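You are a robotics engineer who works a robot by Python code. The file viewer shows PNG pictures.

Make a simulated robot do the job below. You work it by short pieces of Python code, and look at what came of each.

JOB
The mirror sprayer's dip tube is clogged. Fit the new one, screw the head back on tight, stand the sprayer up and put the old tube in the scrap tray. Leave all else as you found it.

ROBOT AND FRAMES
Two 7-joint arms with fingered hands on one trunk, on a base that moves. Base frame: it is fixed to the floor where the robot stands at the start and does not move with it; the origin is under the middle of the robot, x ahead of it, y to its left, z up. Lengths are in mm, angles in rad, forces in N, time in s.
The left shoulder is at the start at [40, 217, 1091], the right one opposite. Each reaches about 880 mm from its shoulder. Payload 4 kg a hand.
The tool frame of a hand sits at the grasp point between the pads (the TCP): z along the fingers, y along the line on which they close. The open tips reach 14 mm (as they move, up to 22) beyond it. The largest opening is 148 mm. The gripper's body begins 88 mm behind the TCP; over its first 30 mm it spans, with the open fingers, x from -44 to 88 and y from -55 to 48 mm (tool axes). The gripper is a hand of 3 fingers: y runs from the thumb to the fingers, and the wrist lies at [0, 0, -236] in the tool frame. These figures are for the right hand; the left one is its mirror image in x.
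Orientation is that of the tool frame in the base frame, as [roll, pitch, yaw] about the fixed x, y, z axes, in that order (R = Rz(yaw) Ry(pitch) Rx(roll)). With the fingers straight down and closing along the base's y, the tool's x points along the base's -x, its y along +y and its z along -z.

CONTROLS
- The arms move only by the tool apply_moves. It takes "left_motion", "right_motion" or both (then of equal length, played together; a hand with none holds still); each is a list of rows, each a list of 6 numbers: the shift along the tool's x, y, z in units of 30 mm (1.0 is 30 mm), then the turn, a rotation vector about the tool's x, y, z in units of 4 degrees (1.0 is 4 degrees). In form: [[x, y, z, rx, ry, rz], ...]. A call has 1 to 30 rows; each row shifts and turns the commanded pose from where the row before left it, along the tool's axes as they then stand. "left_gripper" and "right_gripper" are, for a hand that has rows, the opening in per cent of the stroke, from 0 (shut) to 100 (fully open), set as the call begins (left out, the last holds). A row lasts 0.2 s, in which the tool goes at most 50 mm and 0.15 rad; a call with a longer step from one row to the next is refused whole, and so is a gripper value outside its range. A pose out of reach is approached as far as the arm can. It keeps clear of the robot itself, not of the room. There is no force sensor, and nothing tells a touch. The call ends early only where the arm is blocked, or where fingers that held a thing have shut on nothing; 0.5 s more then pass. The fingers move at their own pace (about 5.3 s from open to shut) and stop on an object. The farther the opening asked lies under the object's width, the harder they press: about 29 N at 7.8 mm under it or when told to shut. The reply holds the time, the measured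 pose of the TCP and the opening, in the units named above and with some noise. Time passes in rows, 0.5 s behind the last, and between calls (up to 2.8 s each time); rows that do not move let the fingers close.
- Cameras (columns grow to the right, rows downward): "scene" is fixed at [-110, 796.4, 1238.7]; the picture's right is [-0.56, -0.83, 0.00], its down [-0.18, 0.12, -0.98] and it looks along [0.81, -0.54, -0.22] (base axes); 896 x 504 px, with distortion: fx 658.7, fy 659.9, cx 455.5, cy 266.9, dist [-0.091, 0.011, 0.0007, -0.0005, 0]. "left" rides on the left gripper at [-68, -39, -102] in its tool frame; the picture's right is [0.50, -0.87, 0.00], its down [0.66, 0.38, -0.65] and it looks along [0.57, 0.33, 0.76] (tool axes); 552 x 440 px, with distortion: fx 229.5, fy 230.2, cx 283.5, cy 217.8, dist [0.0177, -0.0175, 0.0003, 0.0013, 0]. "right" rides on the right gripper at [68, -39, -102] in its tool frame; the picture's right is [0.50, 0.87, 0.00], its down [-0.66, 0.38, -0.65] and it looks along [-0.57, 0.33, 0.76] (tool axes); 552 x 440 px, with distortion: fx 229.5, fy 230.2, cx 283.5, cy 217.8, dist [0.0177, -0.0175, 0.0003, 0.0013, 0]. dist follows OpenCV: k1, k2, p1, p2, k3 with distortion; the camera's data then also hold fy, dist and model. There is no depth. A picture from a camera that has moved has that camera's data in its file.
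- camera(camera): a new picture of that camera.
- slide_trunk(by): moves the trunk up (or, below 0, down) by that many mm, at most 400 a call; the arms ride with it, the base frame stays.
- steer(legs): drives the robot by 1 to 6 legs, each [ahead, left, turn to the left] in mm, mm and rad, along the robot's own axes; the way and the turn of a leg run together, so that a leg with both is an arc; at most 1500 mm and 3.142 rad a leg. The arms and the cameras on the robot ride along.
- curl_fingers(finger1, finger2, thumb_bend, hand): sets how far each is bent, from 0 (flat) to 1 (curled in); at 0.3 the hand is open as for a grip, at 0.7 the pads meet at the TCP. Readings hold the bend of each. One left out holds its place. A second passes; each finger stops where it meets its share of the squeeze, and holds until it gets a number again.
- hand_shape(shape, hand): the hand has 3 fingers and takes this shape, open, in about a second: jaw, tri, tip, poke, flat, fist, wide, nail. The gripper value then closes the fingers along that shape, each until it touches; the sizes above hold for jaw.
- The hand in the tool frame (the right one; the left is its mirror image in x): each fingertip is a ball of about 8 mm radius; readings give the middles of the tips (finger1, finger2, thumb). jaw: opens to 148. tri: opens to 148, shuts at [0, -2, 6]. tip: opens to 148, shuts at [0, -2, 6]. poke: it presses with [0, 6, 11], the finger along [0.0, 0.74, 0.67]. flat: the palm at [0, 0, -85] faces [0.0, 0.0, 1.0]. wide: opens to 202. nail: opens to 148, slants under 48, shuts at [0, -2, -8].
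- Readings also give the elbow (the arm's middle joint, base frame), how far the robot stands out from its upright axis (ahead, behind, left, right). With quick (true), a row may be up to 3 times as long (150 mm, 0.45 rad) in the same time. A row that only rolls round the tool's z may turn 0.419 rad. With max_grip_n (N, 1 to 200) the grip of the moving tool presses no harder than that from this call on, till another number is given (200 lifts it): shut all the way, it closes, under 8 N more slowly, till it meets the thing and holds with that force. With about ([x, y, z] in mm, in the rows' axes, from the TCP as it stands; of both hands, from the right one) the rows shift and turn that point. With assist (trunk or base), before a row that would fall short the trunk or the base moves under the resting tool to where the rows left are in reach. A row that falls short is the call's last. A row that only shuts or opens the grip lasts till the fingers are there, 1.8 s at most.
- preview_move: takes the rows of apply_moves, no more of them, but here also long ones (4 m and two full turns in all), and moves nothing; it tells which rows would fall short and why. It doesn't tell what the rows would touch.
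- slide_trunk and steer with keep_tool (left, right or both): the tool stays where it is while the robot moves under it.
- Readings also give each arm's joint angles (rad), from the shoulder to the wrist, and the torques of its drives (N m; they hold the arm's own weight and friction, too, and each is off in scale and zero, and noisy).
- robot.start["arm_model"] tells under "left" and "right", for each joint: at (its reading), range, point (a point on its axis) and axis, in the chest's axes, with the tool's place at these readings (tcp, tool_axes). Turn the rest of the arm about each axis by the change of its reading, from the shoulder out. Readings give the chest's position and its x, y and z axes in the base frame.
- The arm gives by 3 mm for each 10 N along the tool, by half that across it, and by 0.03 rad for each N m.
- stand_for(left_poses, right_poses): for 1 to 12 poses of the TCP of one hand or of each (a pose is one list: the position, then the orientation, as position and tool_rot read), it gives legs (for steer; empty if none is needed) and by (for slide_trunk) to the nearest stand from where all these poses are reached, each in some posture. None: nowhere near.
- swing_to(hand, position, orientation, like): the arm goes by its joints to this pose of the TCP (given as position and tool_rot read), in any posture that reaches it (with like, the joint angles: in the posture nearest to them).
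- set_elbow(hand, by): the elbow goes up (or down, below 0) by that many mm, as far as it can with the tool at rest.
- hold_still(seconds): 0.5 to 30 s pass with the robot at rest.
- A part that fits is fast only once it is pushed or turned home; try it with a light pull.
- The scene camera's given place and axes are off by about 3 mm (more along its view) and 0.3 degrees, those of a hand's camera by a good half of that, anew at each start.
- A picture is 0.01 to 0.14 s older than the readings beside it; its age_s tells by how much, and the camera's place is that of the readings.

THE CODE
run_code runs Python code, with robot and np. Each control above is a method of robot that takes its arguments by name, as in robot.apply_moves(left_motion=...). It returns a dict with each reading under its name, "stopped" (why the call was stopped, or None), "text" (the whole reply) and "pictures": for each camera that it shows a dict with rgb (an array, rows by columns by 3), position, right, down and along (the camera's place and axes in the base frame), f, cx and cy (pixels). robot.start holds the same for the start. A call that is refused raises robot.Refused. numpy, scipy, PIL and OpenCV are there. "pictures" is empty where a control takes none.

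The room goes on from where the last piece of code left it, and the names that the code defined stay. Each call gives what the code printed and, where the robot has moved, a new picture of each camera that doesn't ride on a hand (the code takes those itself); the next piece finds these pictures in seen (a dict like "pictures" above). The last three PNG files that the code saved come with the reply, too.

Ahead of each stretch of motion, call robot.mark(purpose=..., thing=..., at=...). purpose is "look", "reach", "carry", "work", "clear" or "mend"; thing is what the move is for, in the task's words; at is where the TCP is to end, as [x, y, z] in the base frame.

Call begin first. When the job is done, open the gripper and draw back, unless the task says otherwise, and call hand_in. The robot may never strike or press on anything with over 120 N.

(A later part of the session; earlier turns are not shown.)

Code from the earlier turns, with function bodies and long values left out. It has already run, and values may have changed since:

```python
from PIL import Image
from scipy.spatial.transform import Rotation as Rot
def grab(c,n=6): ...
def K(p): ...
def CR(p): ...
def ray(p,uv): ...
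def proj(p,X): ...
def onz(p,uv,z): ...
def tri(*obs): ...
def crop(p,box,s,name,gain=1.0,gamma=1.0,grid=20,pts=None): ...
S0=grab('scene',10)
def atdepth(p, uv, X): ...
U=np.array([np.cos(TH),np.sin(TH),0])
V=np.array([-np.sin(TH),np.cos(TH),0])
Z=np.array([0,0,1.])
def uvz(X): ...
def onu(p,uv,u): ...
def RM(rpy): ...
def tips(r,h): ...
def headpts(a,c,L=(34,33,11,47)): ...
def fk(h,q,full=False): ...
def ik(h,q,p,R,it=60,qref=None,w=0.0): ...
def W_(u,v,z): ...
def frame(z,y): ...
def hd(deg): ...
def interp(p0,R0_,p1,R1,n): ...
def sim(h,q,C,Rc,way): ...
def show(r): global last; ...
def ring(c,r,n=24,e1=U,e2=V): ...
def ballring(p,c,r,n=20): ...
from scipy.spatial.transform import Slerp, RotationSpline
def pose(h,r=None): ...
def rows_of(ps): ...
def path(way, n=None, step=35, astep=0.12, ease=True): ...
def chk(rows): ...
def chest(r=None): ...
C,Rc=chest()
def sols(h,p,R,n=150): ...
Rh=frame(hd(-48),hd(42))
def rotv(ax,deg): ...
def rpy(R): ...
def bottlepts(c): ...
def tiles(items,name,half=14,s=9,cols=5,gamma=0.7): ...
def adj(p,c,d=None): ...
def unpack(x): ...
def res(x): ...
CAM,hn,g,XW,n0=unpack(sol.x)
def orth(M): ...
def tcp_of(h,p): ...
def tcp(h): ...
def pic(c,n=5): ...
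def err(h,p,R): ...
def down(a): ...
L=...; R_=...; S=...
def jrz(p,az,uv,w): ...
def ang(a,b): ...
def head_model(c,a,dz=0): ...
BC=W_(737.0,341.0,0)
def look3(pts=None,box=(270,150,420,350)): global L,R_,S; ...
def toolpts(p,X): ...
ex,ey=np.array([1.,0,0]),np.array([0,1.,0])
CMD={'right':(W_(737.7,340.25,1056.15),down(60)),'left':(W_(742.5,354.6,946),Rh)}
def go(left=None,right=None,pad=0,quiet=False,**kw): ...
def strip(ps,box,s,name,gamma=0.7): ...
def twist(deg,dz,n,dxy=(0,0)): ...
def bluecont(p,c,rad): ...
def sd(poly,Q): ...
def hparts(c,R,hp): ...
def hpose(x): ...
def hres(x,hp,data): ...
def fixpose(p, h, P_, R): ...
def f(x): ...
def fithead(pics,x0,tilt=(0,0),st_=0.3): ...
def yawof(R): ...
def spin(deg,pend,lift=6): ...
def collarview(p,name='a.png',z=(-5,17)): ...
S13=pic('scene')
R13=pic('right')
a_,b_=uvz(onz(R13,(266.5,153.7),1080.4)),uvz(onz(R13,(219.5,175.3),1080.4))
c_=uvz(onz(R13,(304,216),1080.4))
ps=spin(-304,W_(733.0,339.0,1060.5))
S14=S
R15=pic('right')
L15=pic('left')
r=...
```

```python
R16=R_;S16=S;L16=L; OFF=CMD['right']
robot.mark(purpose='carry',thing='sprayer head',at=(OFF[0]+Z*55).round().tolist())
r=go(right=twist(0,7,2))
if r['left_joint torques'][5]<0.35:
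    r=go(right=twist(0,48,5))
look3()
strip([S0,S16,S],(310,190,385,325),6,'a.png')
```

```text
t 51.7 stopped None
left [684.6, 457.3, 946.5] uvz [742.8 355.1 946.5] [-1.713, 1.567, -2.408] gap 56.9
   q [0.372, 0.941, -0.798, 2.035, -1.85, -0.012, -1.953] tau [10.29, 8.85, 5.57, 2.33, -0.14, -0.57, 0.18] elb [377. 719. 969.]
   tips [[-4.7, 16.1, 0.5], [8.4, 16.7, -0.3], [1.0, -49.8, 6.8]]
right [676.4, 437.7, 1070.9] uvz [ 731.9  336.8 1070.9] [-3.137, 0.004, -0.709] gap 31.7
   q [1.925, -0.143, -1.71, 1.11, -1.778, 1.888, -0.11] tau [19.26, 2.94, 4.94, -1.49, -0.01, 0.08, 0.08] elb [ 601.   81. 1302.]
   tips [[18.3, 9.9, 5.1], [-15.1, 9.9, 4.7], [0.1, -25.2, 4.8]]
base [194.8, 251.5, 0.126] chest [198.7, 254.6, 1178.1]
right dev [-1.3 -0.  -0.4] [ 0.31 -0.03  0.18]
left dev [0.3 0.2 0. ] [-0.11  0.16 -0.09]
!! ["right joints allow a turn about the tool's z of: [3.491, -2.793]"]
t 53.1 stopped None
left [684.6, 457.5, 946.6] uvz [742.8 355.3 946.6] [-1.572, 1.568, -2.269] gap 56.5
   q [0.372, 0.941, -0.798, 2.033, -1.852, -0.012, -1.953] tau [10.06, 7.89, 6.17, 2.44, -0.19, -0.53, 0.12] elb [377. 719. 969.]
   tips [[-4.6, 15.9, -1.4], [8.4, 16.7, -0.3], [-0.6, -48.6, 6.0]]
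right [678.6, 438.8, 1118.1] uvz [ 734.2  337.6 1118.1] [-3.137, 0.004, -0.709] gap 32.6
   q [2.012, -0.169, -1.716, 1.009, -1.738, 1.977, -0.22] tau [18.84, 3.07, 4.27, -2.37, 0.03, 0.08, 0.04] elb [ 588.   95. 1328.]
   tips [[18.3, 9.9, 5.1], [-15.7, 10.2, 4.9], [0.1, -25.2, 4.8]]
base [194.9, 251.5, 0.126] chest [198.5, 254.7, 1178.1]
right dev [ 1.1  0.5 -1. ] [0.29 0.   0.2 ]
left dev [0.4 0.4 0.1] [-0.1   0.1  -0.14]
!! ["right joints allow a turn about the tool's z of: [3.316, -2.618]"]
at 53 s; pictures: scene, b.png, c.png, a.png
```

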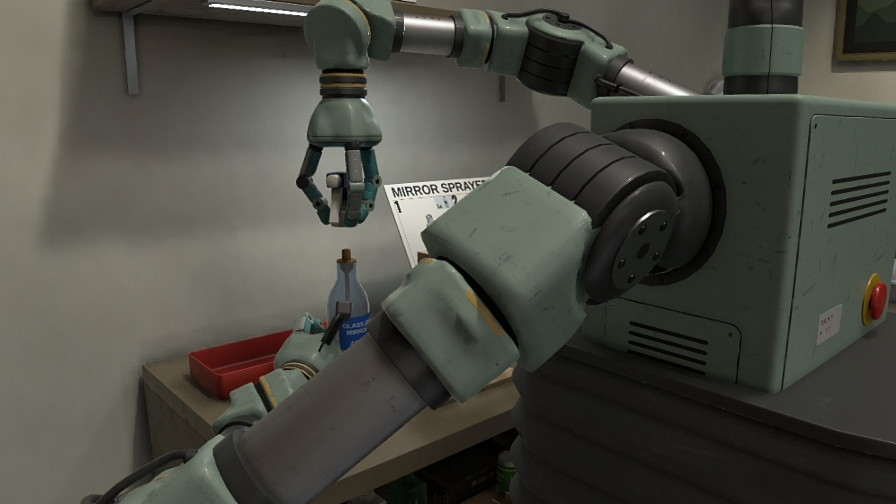

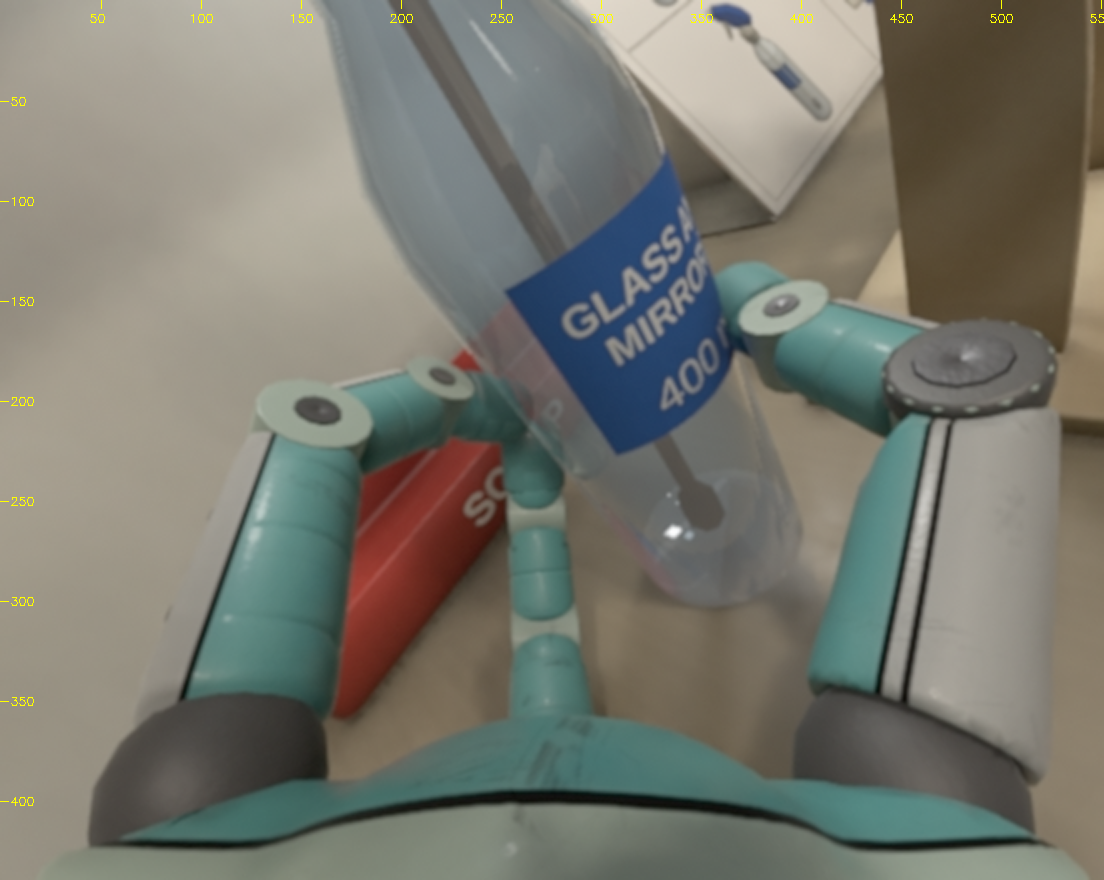

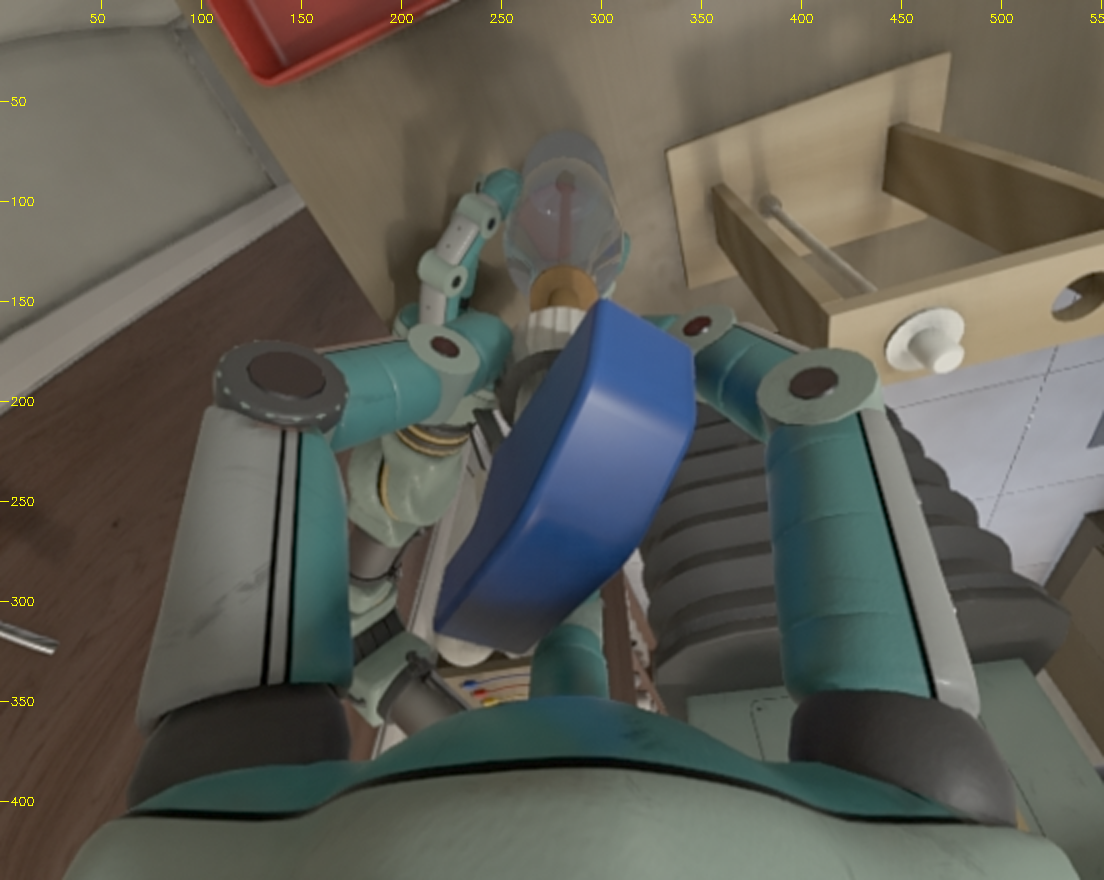

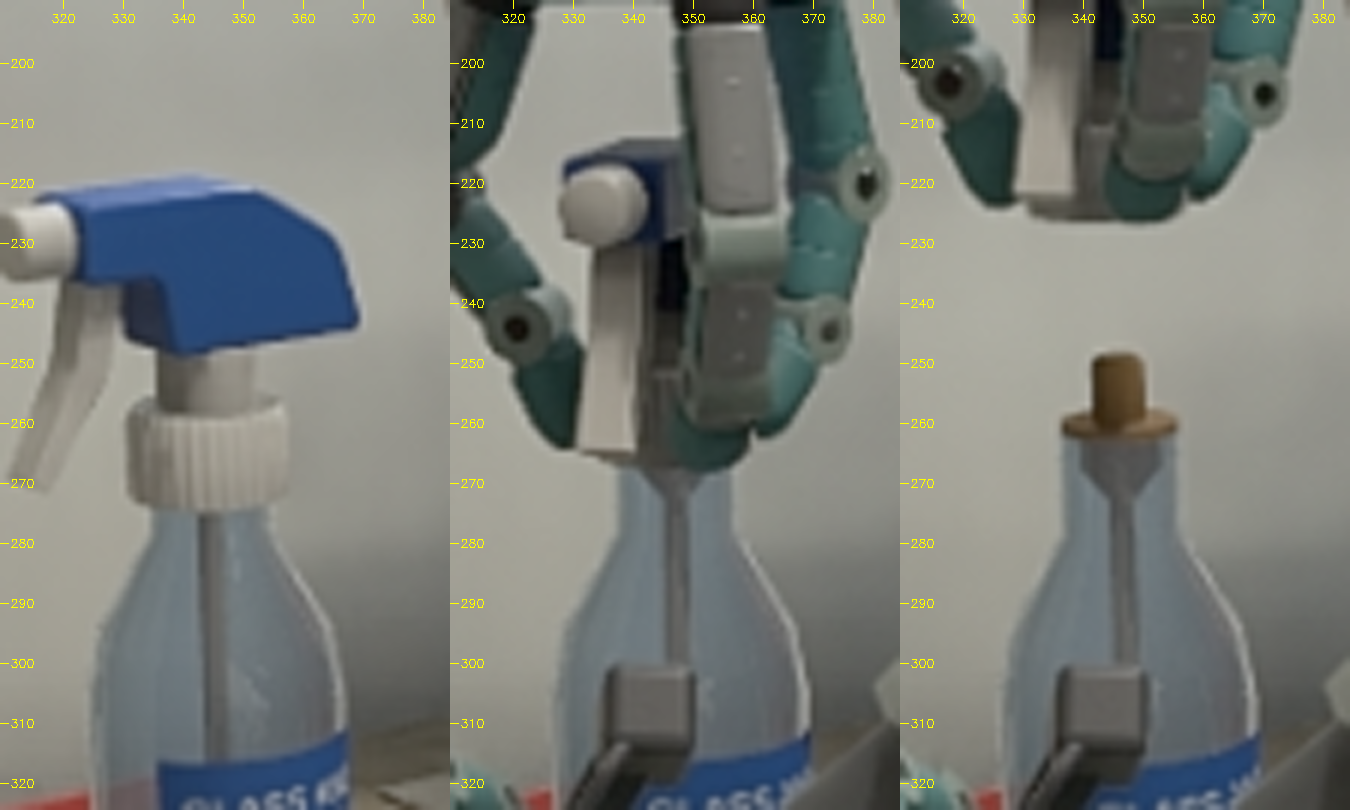

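```python
R17=R_;S17=S;L17=L
PARK=(W_(640,10,1150),OFF[1])
pR=path([CMD['right'],(W_(715,270,1145),OFF[1]),PARK],step=40)
pv=robot.preview_move(right_motion=rows_of(pR)); print(pv['text'],chk(rows_of(pR)))
robot.mark(purpose='carry',thing='sprayer head',at=PARK[0].round().tolist())
r=go(left=[CMD['left']]*2,right=pR,left_gripper=78)
look3(bottlepts(BC)[48:],box=(270,200,420,400))
```

```text
every row is in reach
right fingertips at the last pose, as now bent (base frame): [[640.0, 81.0, 1145.0], [614.0, 104.0, 1145.0], [648.0, 120.0, 1145.0]] (11, np.float64(37.1), np.float64(0.0))
t 56.6 stopped None
left [683.9, 454.6, 948.4] uvz [741.7 352.5 948.4] [-1.79, 1.567, -2.483] gap 115.7
   q [0.354, 0.932, -0.77, 2.04, -1.857, 0.007, -1.962] tau [9.5, 8.0, 6.32, 2.94, -0.24, -0.53, 0.13] elb [375. 719. 966.]
   tips [[-56.7, 33.0, 6.9], [56.8, 33.4, 5.9], [0.3, -66.6, 6.4]]
right [633.4, 96.9, 1149.2] uvz [ 640.7    5.6 1149.2] [-3.138, 0.004, -0.709] gap 32.8
   q [2.199, 0.771, -1.737, 1.918, -1.758, 2.066, -0.291] tau [14.22, -4.58, 5.67, -2.31, 0.01, -0.04, 0.19] elb [ 494. -230. 1340.]
   tips [[18.0, 10.0, 4.5], [-16.6, 8.8, 4.5], [0.1, -25.2, 4.8]]
base [194.9, 251.5, 0.126] chest [198.2, 255.3, 1178.4]
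right dev [ 0.6 -4.6 -0.9] [0.25 0.05 0.15]
left dev [-1.1 -2.5  2.1] [-0.11  0.2  -0.02]
!! ["left joints allow a turn about the tool's z of: [1.92, -6.283]", "right joints allow a turn about the tool's z of: [3.665, -2.618]"]
at 57 s; pictures: scene, a.png, b.png, c.png
```

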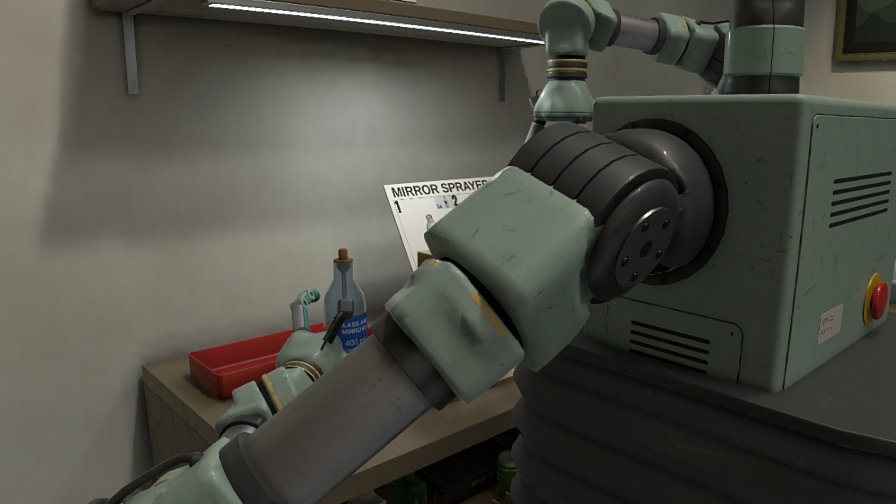

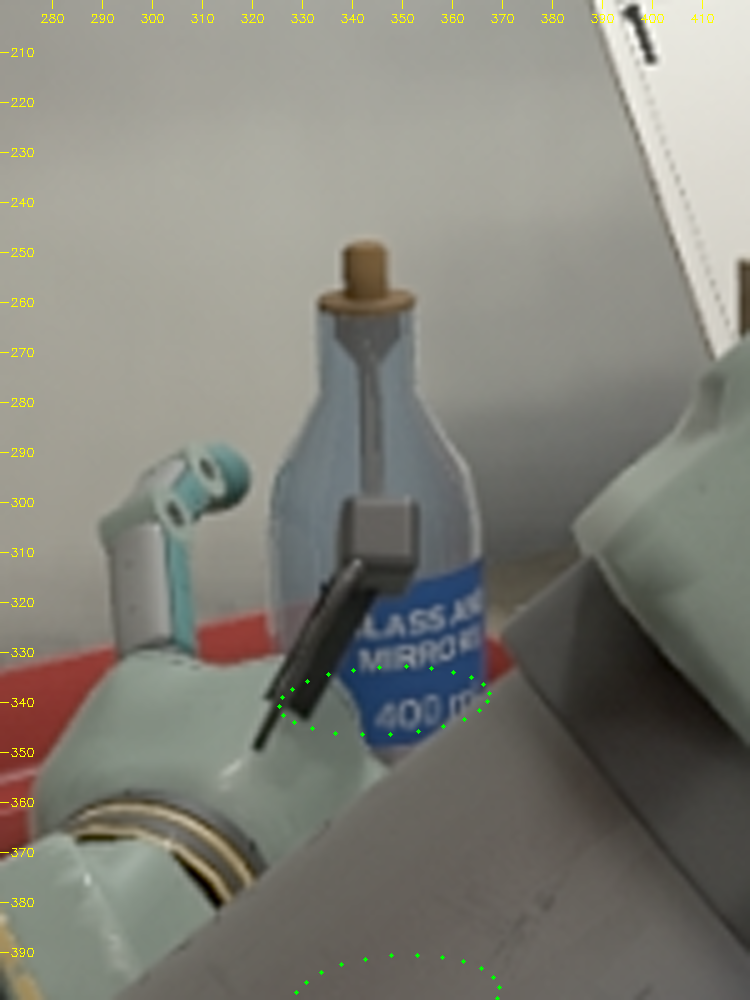

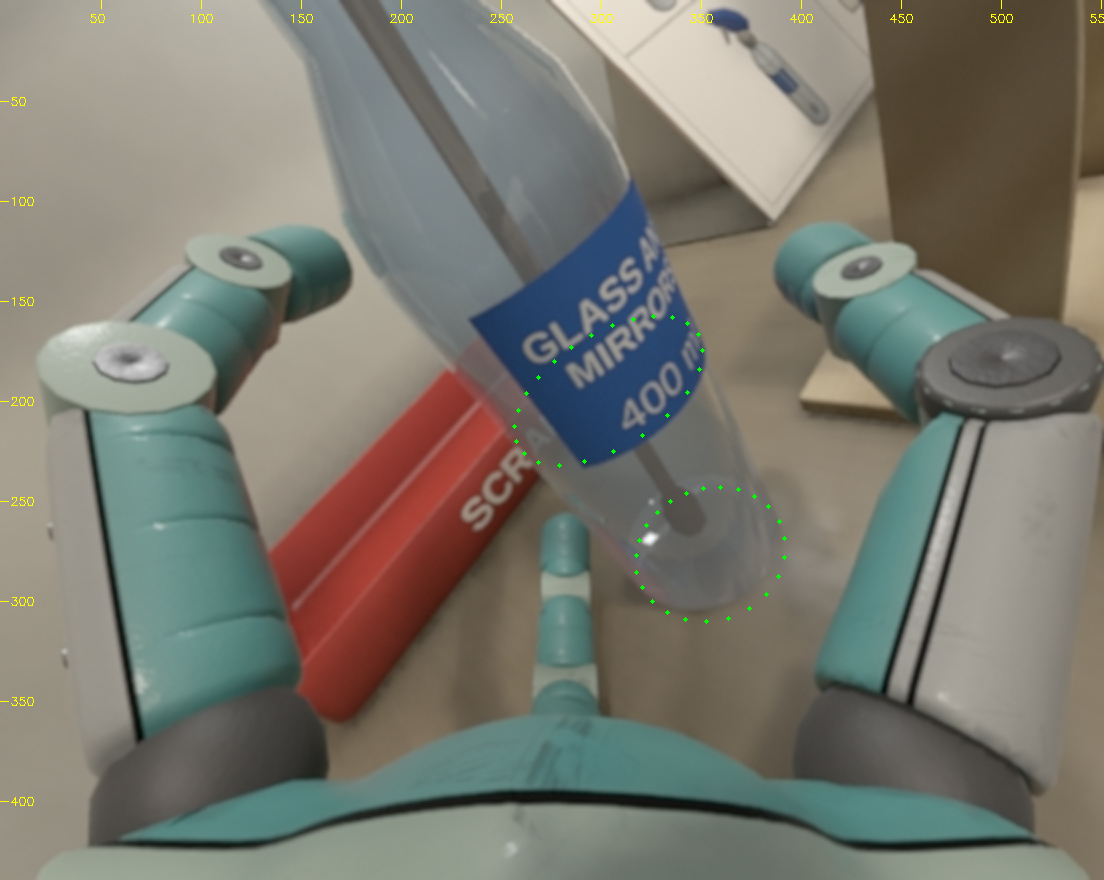

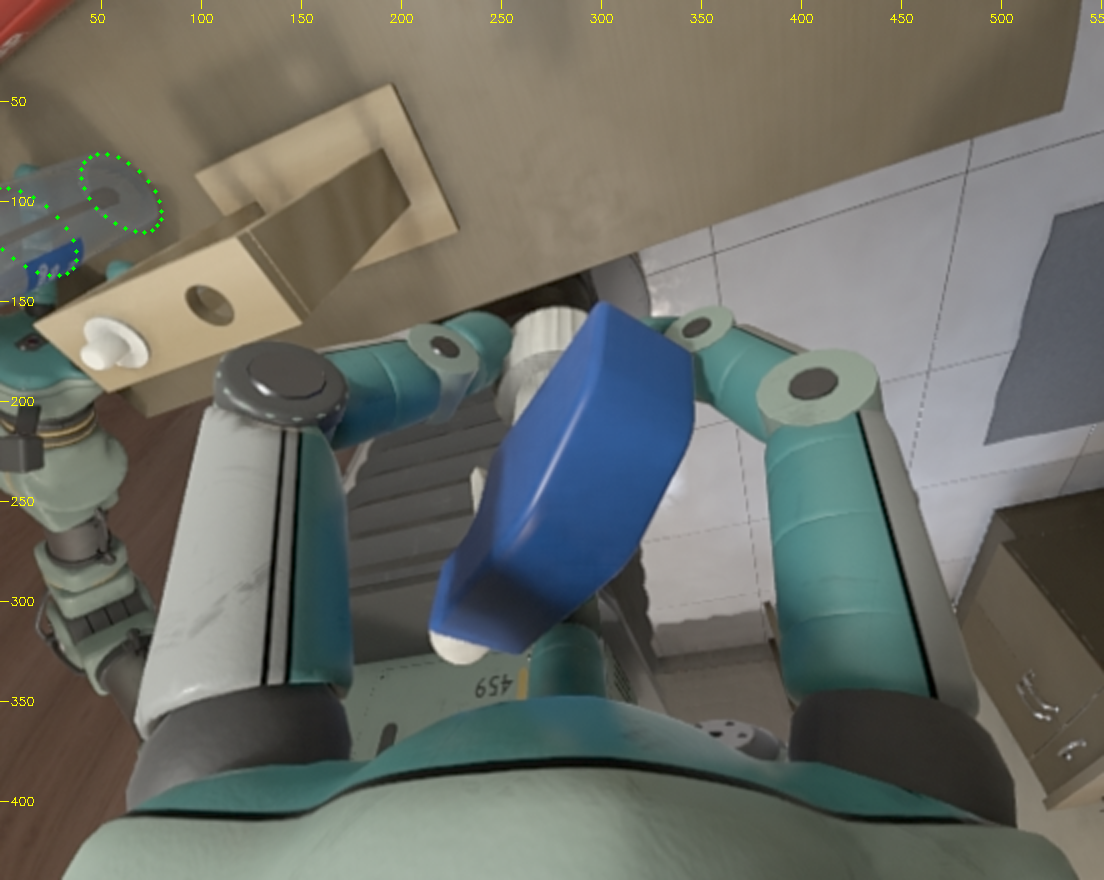

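```python
S18=S;L18=L;R18=R_
BC=W_(738.5,342.3,0)
for n,uv in [('stubtop',(342.6,248.7)),('flange',(342.7,259.3))]: print(n,uvz(atdepth(S18,uv,BC)))
def handsph(gap,h='left',tube=False):
    rt=gap/2+8; r2=np.interp(rt,[8,26,54,64,82],[41,53,67.5,70.5,67]); r3=np.interp(rt,[8,26,54,64,82],[24,41,66,74,79])
    out=[]
    for az in (30,150,270):
        e=np.array([np.cos(np.radians(az)),np.sin(np.radians(az)),0])
        ch=[(36,-88),(r2,-45),(r3,-11),(rt,6)]
        for (a,b),(c,d) in zip(ch[:-1],ch[1:]):
            for t in (0.33,0.66,1): out.append(np.r_[e*(a+(c-a)*t)+[0,0,b+(d-b)*t],9])
        out+=[np.r_[e*33+[0,0,-100],16],np.r_[-e*20+[0,0,-100],16]]
    out+=[[0,0,-125,35],[0,0,-170,32],[0,0,-205,40],[0,0,-236,55],[0,0,-260,45],[-74 if h=='left' else 74,-43,-112,20]]
    if tube: out+=[[0,0,17,13]]+[[0,0,z,3] for z in range(40,190,15)]+[[0,0,198,6.5]]
    return np.array(out,float)
BOX={'table':([562,-335,0],[1060,524,860]),'stand':([658,127,860],[699,247,1062]),'newtube':([665,201,1062],[692,228,1080]),'standbase':([629,103,860],[729,272,868]),'shelf':([835,-360,1395],[1100,540,1425]),'wall':([1075,-900,0],[1200,1000,2500]),
'trayF':([841,206,860],[845,484,901]),'trayB':([950,206,860],[954,484,901]),'trayL':([841,480,860],[954,484,901]),'trayR':([841,206,860],[954,210,901]),'card':([810,-330,860],[1020,115,1130])}
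def clear(ps,gaps,h='left',tube=False,head=False):
    out={}
    gaps=np.broadcast_to(gaps,len(ps))
    for i,((p,R),gp) in enumerate(zip(ps,gaps)):
        s=handsph(gp,h,tube); X=(s[:,:3]@R.T+p)@np.array([U,V,Z]).T
        ds={k:np.linalg.norm(np.maximum(0,np.maximum(np.array(a)-X,X-np.array(b))),axis=1) for k,(a,b) in BOX.items()}
        rr=np.linalg.norm(X[:,:2]-uvz(BC)[:2],axis=1)
        ds['bottle']=np.min([np.hypot(np.maximum(0,rr-a),np.maximum(0,X[:,2]-b)) for a,b in [(28.5,1012),(21,1025),(13,1058),(6,1072)]],0)
        if head: ds['head']=np.hypot(np.maximum(0,rr-50),np.maximum(0,np.maximum(X[:,2]-1118,1045-X[:,2])))
        for k,d in ds.items():
            m=(d-s[:,3]).min()
            if k not in out or m<out[k][0]: out[k]=(round(float(m)),i)
    return {k:v for k,v in out.items() if v[0]<80}
def simps(h,q,ps,every=3):
    for i,(p,R) in enumerate(ps):
        q,e,el=ik(h,q,Rc.T@(p-C),Rc.T@R)
        if i%every==0 or i==len(ps)-1: print(i,q.round(2),round(e,3),uvz(C+Rc@el).round())
    return q
C,Rc=chest()
def sl(Ra,Rb,t): return Slerp([0,1],Rot.from_matrix([Ra,Rb]))(t).as_matrix()
for a in (42,72,102):
    Rd=down(a); p0=CMD['left'][0]
    ps=path([CMD['left'],(p0-58*Rh[:,2]+Z*15,sl(Rh,Rd,0.06)),(p0-66*Rh[:,2]+Z*120,sl(Rh,Rd,0.55)),(BC+Z*1115,Rd)],astep=0.125)
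    print(a,chk(rows_of(ps)),clear(ps,np.maximum(116-5.6*(1+np.arange(len(ps))),45)))
    q=simps('left',last['left_joint angles'],ps,30)
    print(robot.preview_move(left_motion=rows_of(ps+[(BC+Z*1285,Rd)]))['text'])
for az,til in [(-78,17),(-82,17),(-78,22)]:
    zt=hd(az)*np.cos(np.radians(til))-Z*np.sin(np.radians(til)); Rt=frame(zt,-Z)
    pt=W_(897,320,872+100*np.sin(np.radians(til)))-100*zt
    qq,e,el=ik('left',[1.06,0.64,-1.09,0.86,-1.05,1.34,-1.8],Rc.T@(pt-C),Rc.T@Rt)
    print(az,til,uvz(pt),qq,e,clear([(pt,Rt)],12,tube=True),clear([(pt,Rt)],40))
```

```text
stubtop [ 737.786  341.16  1071.844]
flange [ 737.983  341.474 1057.55 ]
42 (16, np.float64(30.5), np.float64(0.117)) {'table': (13, 0), 'stand': (52, 0), 'standbase': (77, 0), 'shelf': (51, 16), 'trayF': (62, 0), 'bottle': (5, 0)}
0 [ 0.42  0.96 -0.87  2.02 -1.82 -0.07 -1.93] 0.0 [386. 724. 980.]
16 [ 1.91  0.47 -1.54  1.54 -2.04  2.18 -2.06] 0.0 [ 593.  574. 1292.]
every row is in reach
left fingertips at the last pose, as now bent (base frame): [[746.0, 432.0, 1282.0], [658.0, 505.0, 1282.0], [638.0, 393.0, 1283.0]]
72 (16, np.float64(31.2), np.float64(0.121)) {'table': (13, 0), 'stand': (52, 0), 'standbase': (77, 0), 'shelf': (51, 16), 'trayF': (62, 0), 'bottle': (5, 0)}
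0 [ 0.42  0.96 -0.87  2.02 -1.82 -0.07 -1.93] 0.0 [386. 724. 980.]
16 [ 1.87  0.47 -1.49  1.54 -2.11  2.25 -1.56] 0.0 [ 597.  573. 1282.]
every row is in reach
left fingertips at the last pose, as now bent (base frame): [[743.0, 466.0, 1282.0], [630.0, 486.0, 1282.0], [670.0, 378.0, 1282.0]]
102 (17, np.float64(31.8), np.float64(0.124)) {'table': (13, 0), 'stand': (52, 0), 'standbase': (77, 0), 'shelf': (51, 17), 'trayF': (62, 0), 'bottle': (5, 0)}
0 [ 0.42  0.96 -0.87  2.02 -1.82 -0.07 -1.93] 0.0 [386. 724. 980.]
17 [ 1.86  0.47 -1.46  1.55 -2.14  2.27 -1.05] 0.0 [ 598.  573. 1278.]
every row is in reach
left fingertips at the last pose, as now bent (base frame): [[723.0, 494.0, 1282.0], [616.0, 455.0, 1282.0], [704.0, 381.0, 1282.0]]
-78 17 [877.117 413.541 930.474] [ 1.095  0.638 -1.089  0.781 -1.085  1.475 -2.051] 5.0515660455566234e-05 {'table': (6, 0), 'trayF': (10, 0), 'trayB': (27, 0), 'trayL': (14, 0), 'trayR': (12, 0)} {'table': (44, 0), 'trayF': (4, 0), 'trayB': (32, 0), 'trayL': (9, 0)}
-82 17 [883.691 414.7   930.474] [ 1.184  0.517 -1.164  0.471 -1.146  1.736 -2.281] 6.098135646554481e-06 {'table': (6, 0), 'trayF': (11, 0), 'trayB': (32, 0), 'trayL': (15, 0), 'trayR': (11, 0)} {'table': (44, 0), 'trayF': (3, 0), 'trayB': (23, 0), 'trayL': (10, 0)}
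-78 22 [877.723 410.692 946.921] [ 1.15   0.676 -1.133  0.887 -1.136  1.411 -1.907] 1.6256058391788365e-05 {'table': (6, 0), 'trayF': (28, 0), 'trayB': (28, 0), 'trayL': (35, 0), 'trayR': (15, 0)} {'table': (62, 0), 'trayF': (21, 0), 'trayB': (41, 0), 'trayL': (30, 0)}
at 57 s; pictures: scene
```

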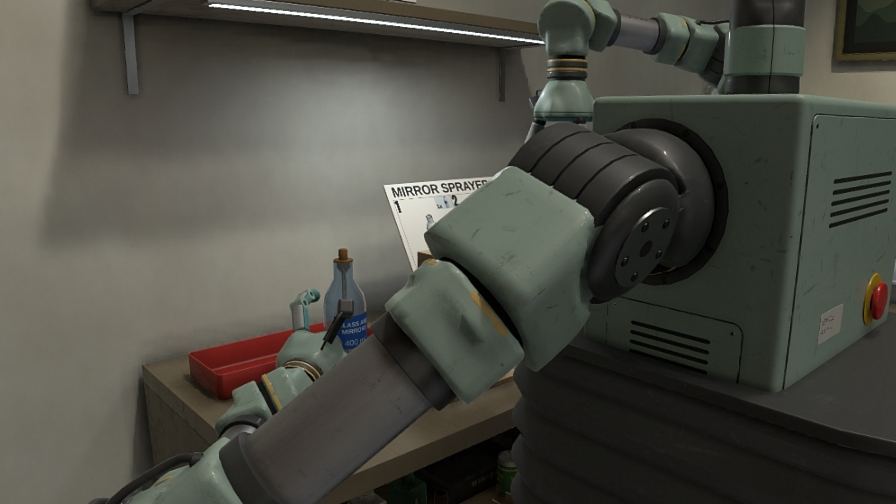

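```python
Rd=down(42); p0=CMD['left'][0]
ps=path([CMD['left'],(p0-58*Rh[:,2]+6*Rh[:,1]+Z*15,sl(Rh,Rd,0.06)),(p0-66*Rh[:,2]+Z*120,sl(Rh,Rd,0.55)),(BC+Z*1108,Rd)],astep=0.125)
print(clear(ps[4:],np.maximum(116-5.6*(1+np.arange(len(ps)-4)),40)))
robot.mark(purpose='reach',thing='old tube',at=(BC+Z*1073).round().tolist())
r=go(left=ps[:4])
if r['stopped'] is None: r=go(left=ps[3:],left_gripper=26)
look3(np.vstack([ring(BC+Z*1057.6,13.2),ring(BC+Z*1071.8,5.8,12)]))
```

```text
{'table': (52, 0), 'stand': (78, 12), 'shelf': (54, 12), 'bottle': (25, 10)}
t 57.6 stopped None
left [640.6, 496.8, 968.8] uvz [704.9 400.4 968.8] [-3.134, 1.427, 2.455] gap 115.7
   q [0.173, 1.082, -0.492, 2.206, -1.979, 0.243, -1.843] tau [8.4, 11.31, 6.25, 2.23, -0.12, -0.55, 0.19] elb [ 334.  756. 1002.]
   tips [[-56.7, 33.0, 6.9], [56.8, 33.4, 5.9], [0.3, -66.6, 6.4]]
right [633.1, 97.1, 1149.0] uvz [ 640.5    5.9 1149. ] [-3.138, 0.004, -0.709] gap 32.8
   q [2.197, 0.771, -1.737, 1.916, -1.758, 2.066, -0.291] tau [14.3, -4.22, 5.32, -2.7, 0.0, -0.02, 0.08] elb [ 494. -230. 1340.]
   tips [[18.0, 10.0, 4.5], [-16.6, 8.8, 4.5], [0.1, -25.2, 4.8]]
base [194.8, 251.5, 0.126] chest [197.7, 255.2, 1178.4]
right dev [ 0.3 -4.4 -1.1] [0.26 0.06 0.15]
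left dev [-2.2 -1.6  2.8] [0.05 0.11 0.03]
!! ["left joints allow a turn about the tool's z of: [2.094, -5.934]"]
t 61.4 stopped None
left [681.9, 442.8, 1111.8] uvz [ 738.   341.1 1111.8] [-3.139, 0.001, 2.448] gap 38.7
   q [1.82, 0.471, -1.407, 1.569, -2.204, 2.33, -2.108] tau [18.17, -0.4, 6.89, -1.66, -0.12, 0.08, 0.1] elb [ 600.  573. 1269.]
   tips [[-22.7, 13.4, 6.1], [23.2, 12.7, 6.4], [-1.2, -26.5, 6.7]]
right [633.7, 96.9, 1149.4] uvz [ 641.     5.6 1149.4] [-3.138, 0.004, -0.709] gap 32.8
   q [2.199, 0.773, -1.735, 1.922, -1.756, 2.066, -0.288] tau [14.01, -4.55, 5.69, -2.24, 0.06, -0.05, 0.14] elb [ 494. -230. 1340.]
   tips [[18.0, 10.0, 4.5], [-16.6, 8.8, 4.5], [0.1, -25.2, 4.8]]
base [194.8, 251.5, 0.126] chest [199.3, 253.1, 1178.9]
right dev [ 0.6 -4.4 -0.9] [0.27 0.04 0.17]
left dev [-0.5 -1.7  3. ] [-0.11  0.09  0.05]
!! ["left joints allow a turn about the tool's z of: [1.047, -5.411]"]
at 61 s; pictures: scene, a.png, b.png, c.png
```

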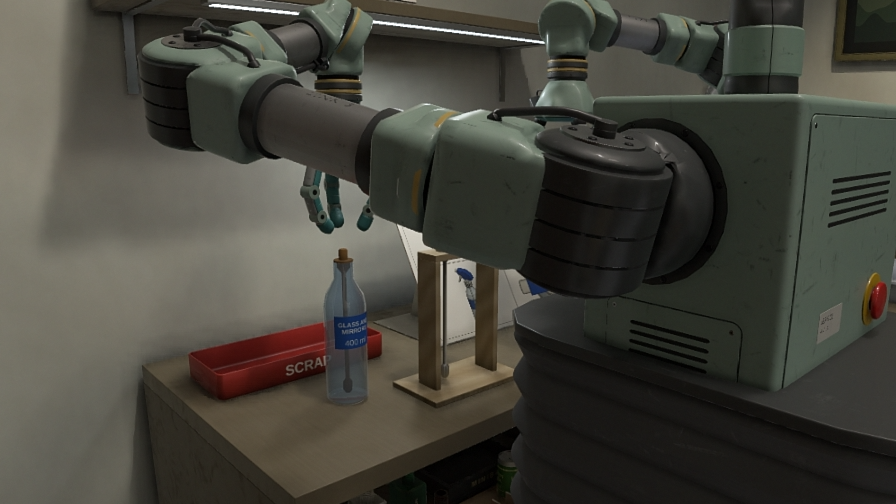

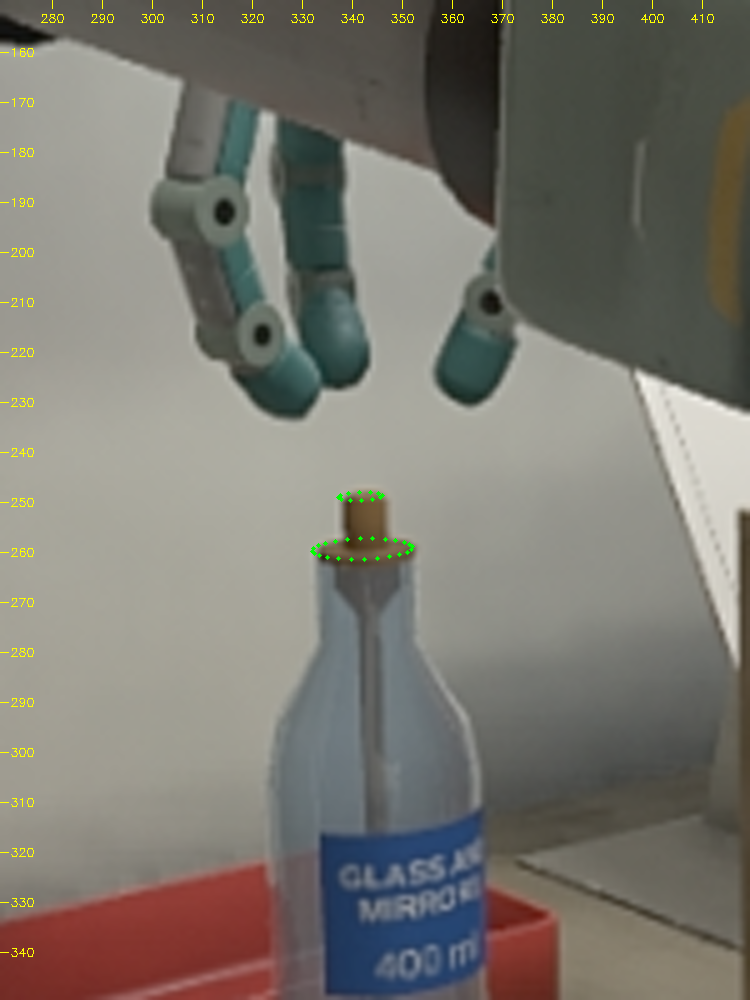

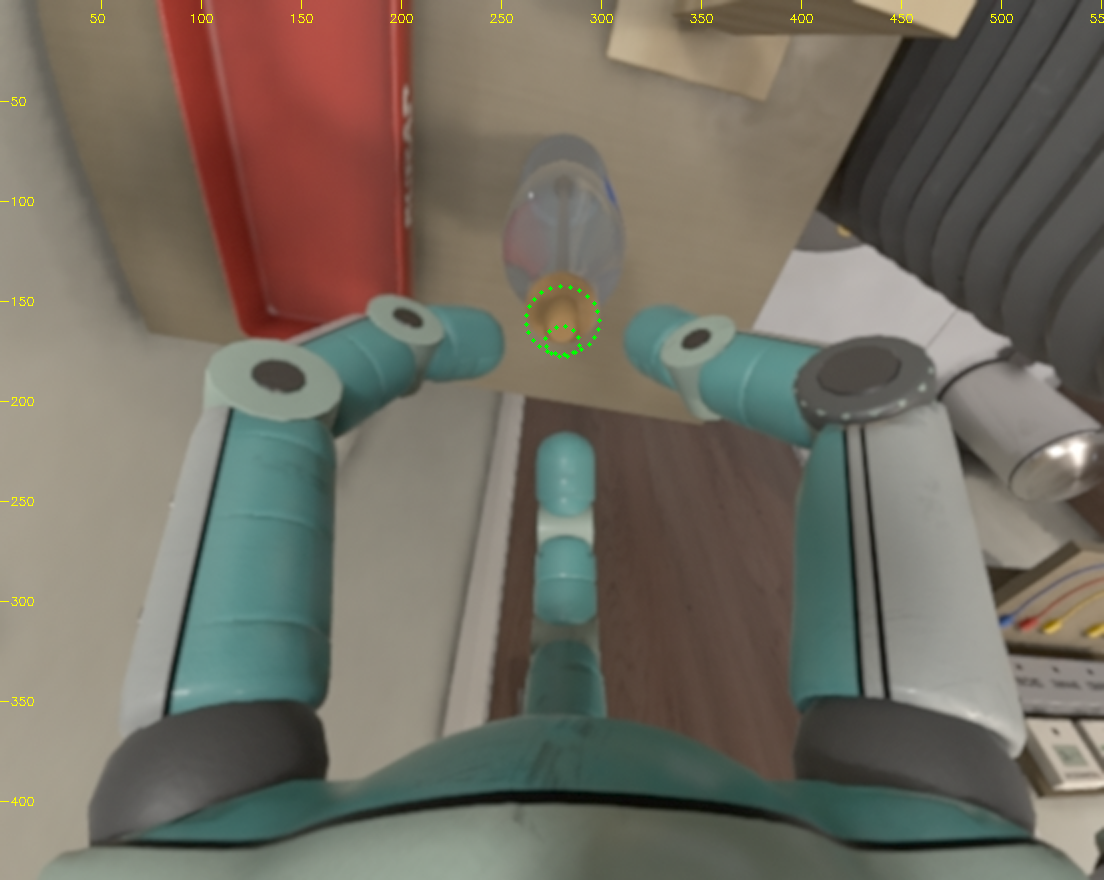

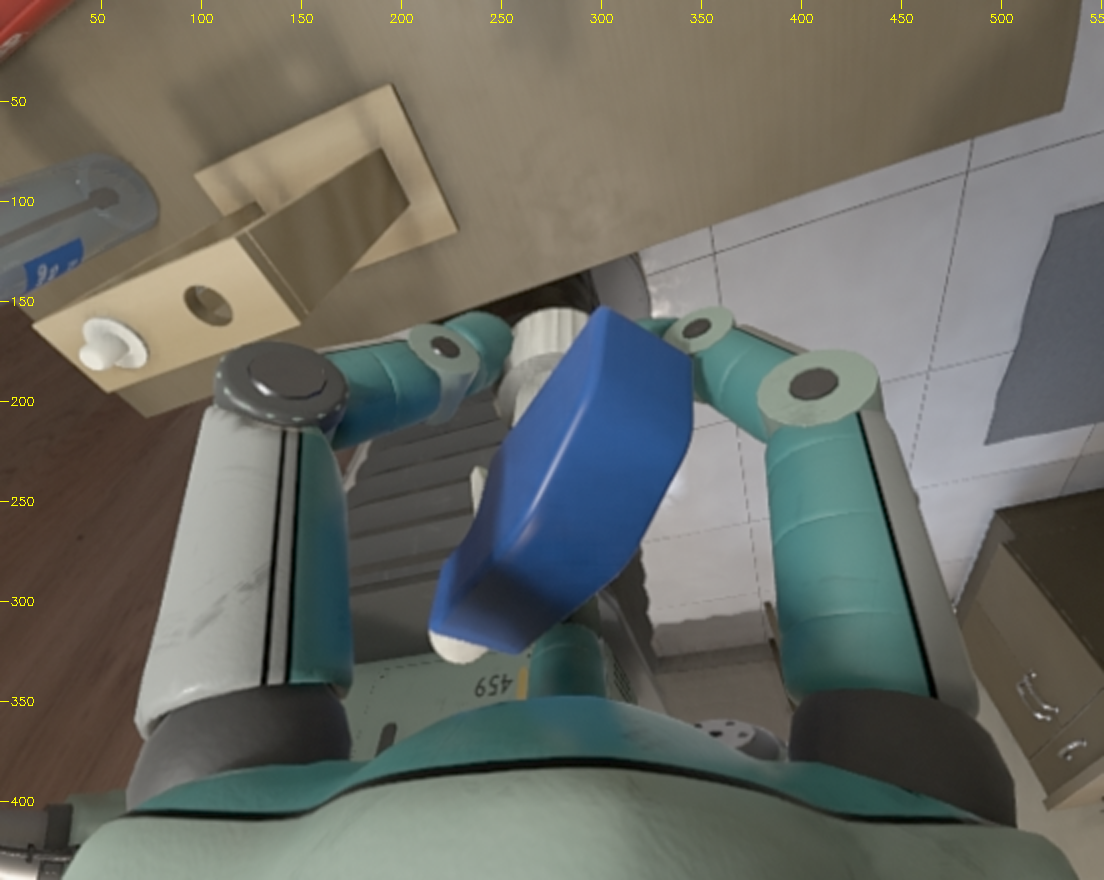

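```python
S19=S;L19=L
print('camtcp',uvz(L['tcp'][0]),'reading',uvz(pose('left')[0]))
Pm=(L['tcp'][0]+pose('left')[0])/2; Lf=fixpose(L,'left',Pm,Rd)
wp=np.array([XW[k] for k in ['base c1','base c3','top c1','top c2','tray BL','tray FL','table FL','tableBL']])
crop(Lf,(220,0,420,240),5,'a.png',gamma=0.7,grid=10,pts=proj(Lf,np.vstack([wp,ring(BC+Z*1057.6,13.2),ring(BC+Z*1071.8,5.8,12),ring(BC+Z*860,28.5)]+[ballring(Lf,Pm+Rd@t,8) for t in np.array(last['left_fingertips'])])))
crop(S,(295,170,385,290),9,'b.png',gamma=0.7,grid=10,pts=proj(S,np.vstack([ballring(S,Pm+Rd@t,8) for t in np.array(last['left_fingertips'])])))
print(jrz(L,150,(138.5,187.2),8.4),jrz(L,150,(203.2,158.2),7.8),jrz(L,270,(428,184),8.7),jrz(L,270,(347.3,169),7.8))
```

```text
camtcp [ 737.935  340.083 1110.136] reading [ 738.045  341.101 1111.8  ]
[ 56.451 -39.21 ] [44.448 -6.273] [ 57.751 -39.037] [37.704 -9.959]
at 61 s; pictures: a.png, b.png
```

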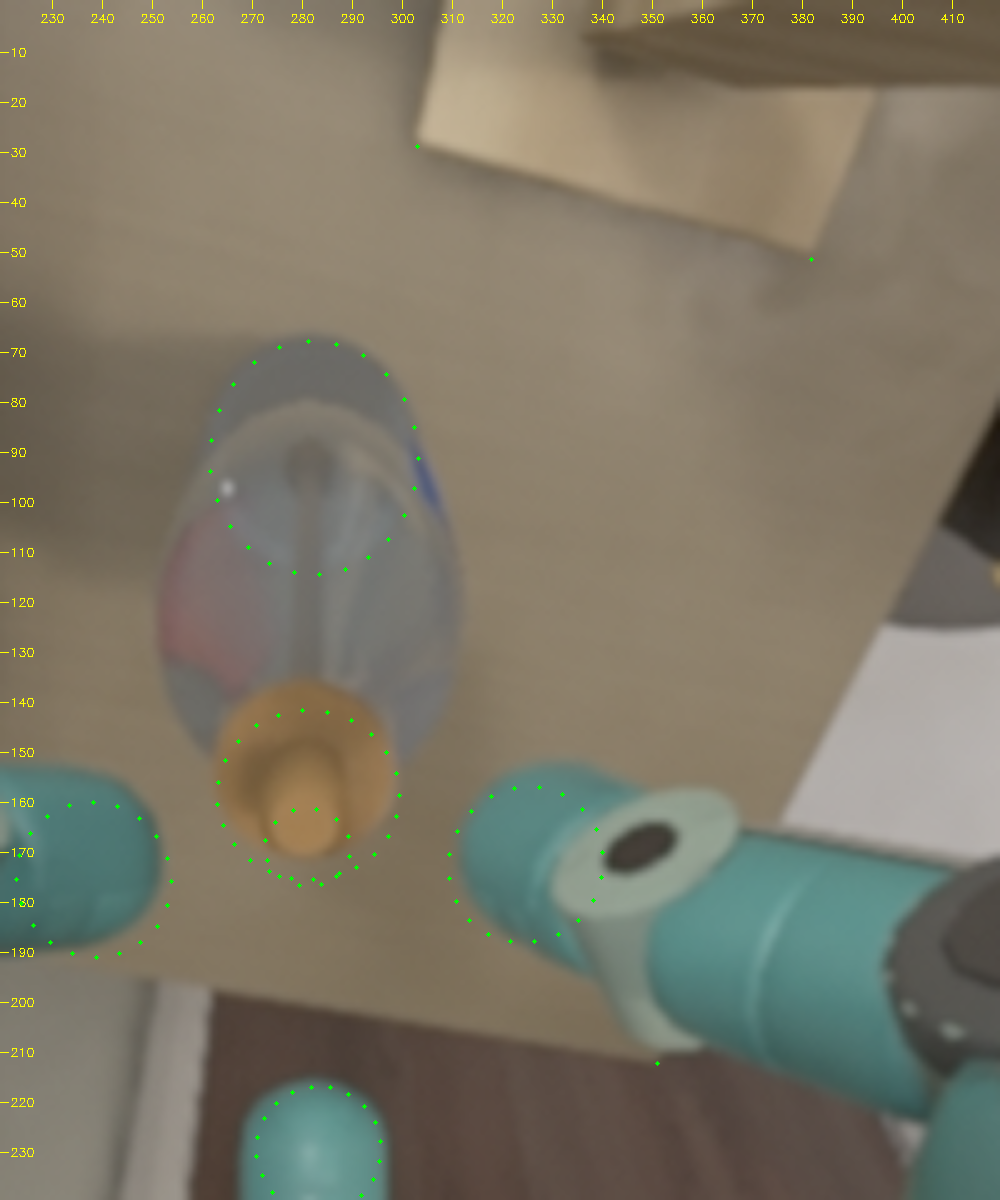

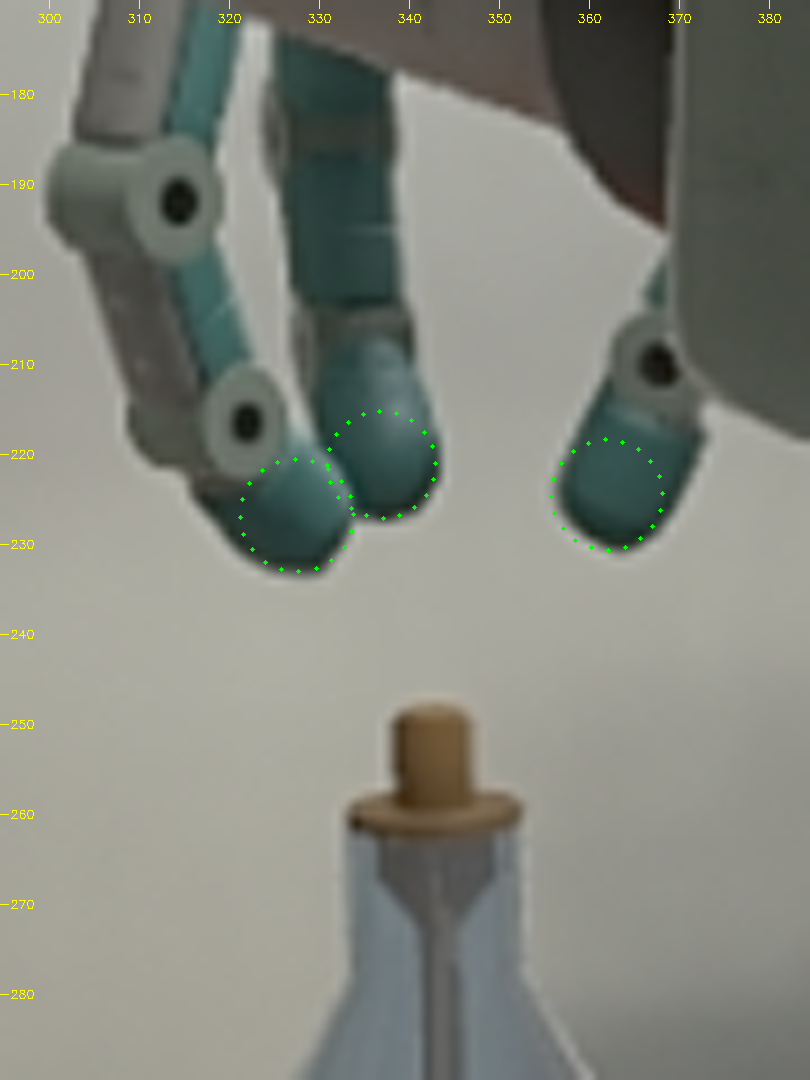

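```python
X,e=tri((S,(342.7,259.3)),(Lf,(280.7,152.7))); print(uvz(X),e)
X2,e=tri((S,(342.6,248.5)),(Lf,(280.6,164))); print(uvz(X2),e)
CMD['left']=(Pm-Z*0.3,Rd)
BC=W_(738.3,340.0,0)
r=go(left=path([CMD['left'],(BC+Z*1073.3,Rd)],n=4),left_gripper=20)
def lookL(ptsT=None,box=(305,215,385,300)):
    global S,L
    S=pic('scene');L=pic('left')
    crop(S,box,10,'a.png',gamma=0.7,grid=10)
    crop(L,(210,110,360,260),7,'b.png',gamma=0.7,grid=10,pts=None if ptsT is None else proj(L,toolpts(L,ptsT)))
stubT=np.vstack([ring([0,0,15.5],13.1,24,ex,ey),ring([0,0,1],5.5,12,ex,ey)])
lookL(stubT)
```

```text
[ 740.333  338.75  1056.5  ] [1.1, 1.1]
[ 739.81   339.331 1071.4  ] [0.5, 0.5]
t 62.7 stopped None
left [682.0, 441.9, 1073.6] uvz [ 738.   340.2 1073.6] [-3.139, 0.001, 2.448] gap 29.4
   q [1.724, 0.485, -1.377, 1.63, -2.257, 2.3, -2.059] tau [17.75, -0.16, 6.93, -1.54, -0.17, 0.02, 0.12] elb [ 605.  579. 1240.]
   tips [[-20.2, 10.3, 5.8], [20.0, 11.1, 5.7], [0.4, -23.2, 5.9]]
right [633.6, 97.0, 1149.4] uvz [ 641.     5.7 1149.4] [-3.138, 0.004, -0.709] gap 32.8
   q [2.199, 0.773, -1.735, 1.923, -1.756, 2.066, -0.286] tau [14.22, -3.71, 5.65, -2.05, 0.03, 0.05, 0.08] elb [ 494. -230. 1340.]
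   tips [[18.0, 10.0, 4.5], [-16.6, 8.8, 4.5], [0.1, -25.2, 4.8]]
base [194.9, 251.5, 0.126] chest [199.3, 253.1, 1179.2]
right dev [ 0.4 -4.3 -0.9] [0.27 0.04 0.17]
left dev [-1.   0.3 -0.1] [-0.1   0.07  0.08]
!! ["left joints allow a turn about the tool's z of: [1.047, -5.411]"]
at 63 s; pictures: scene, a.png, b.png
```

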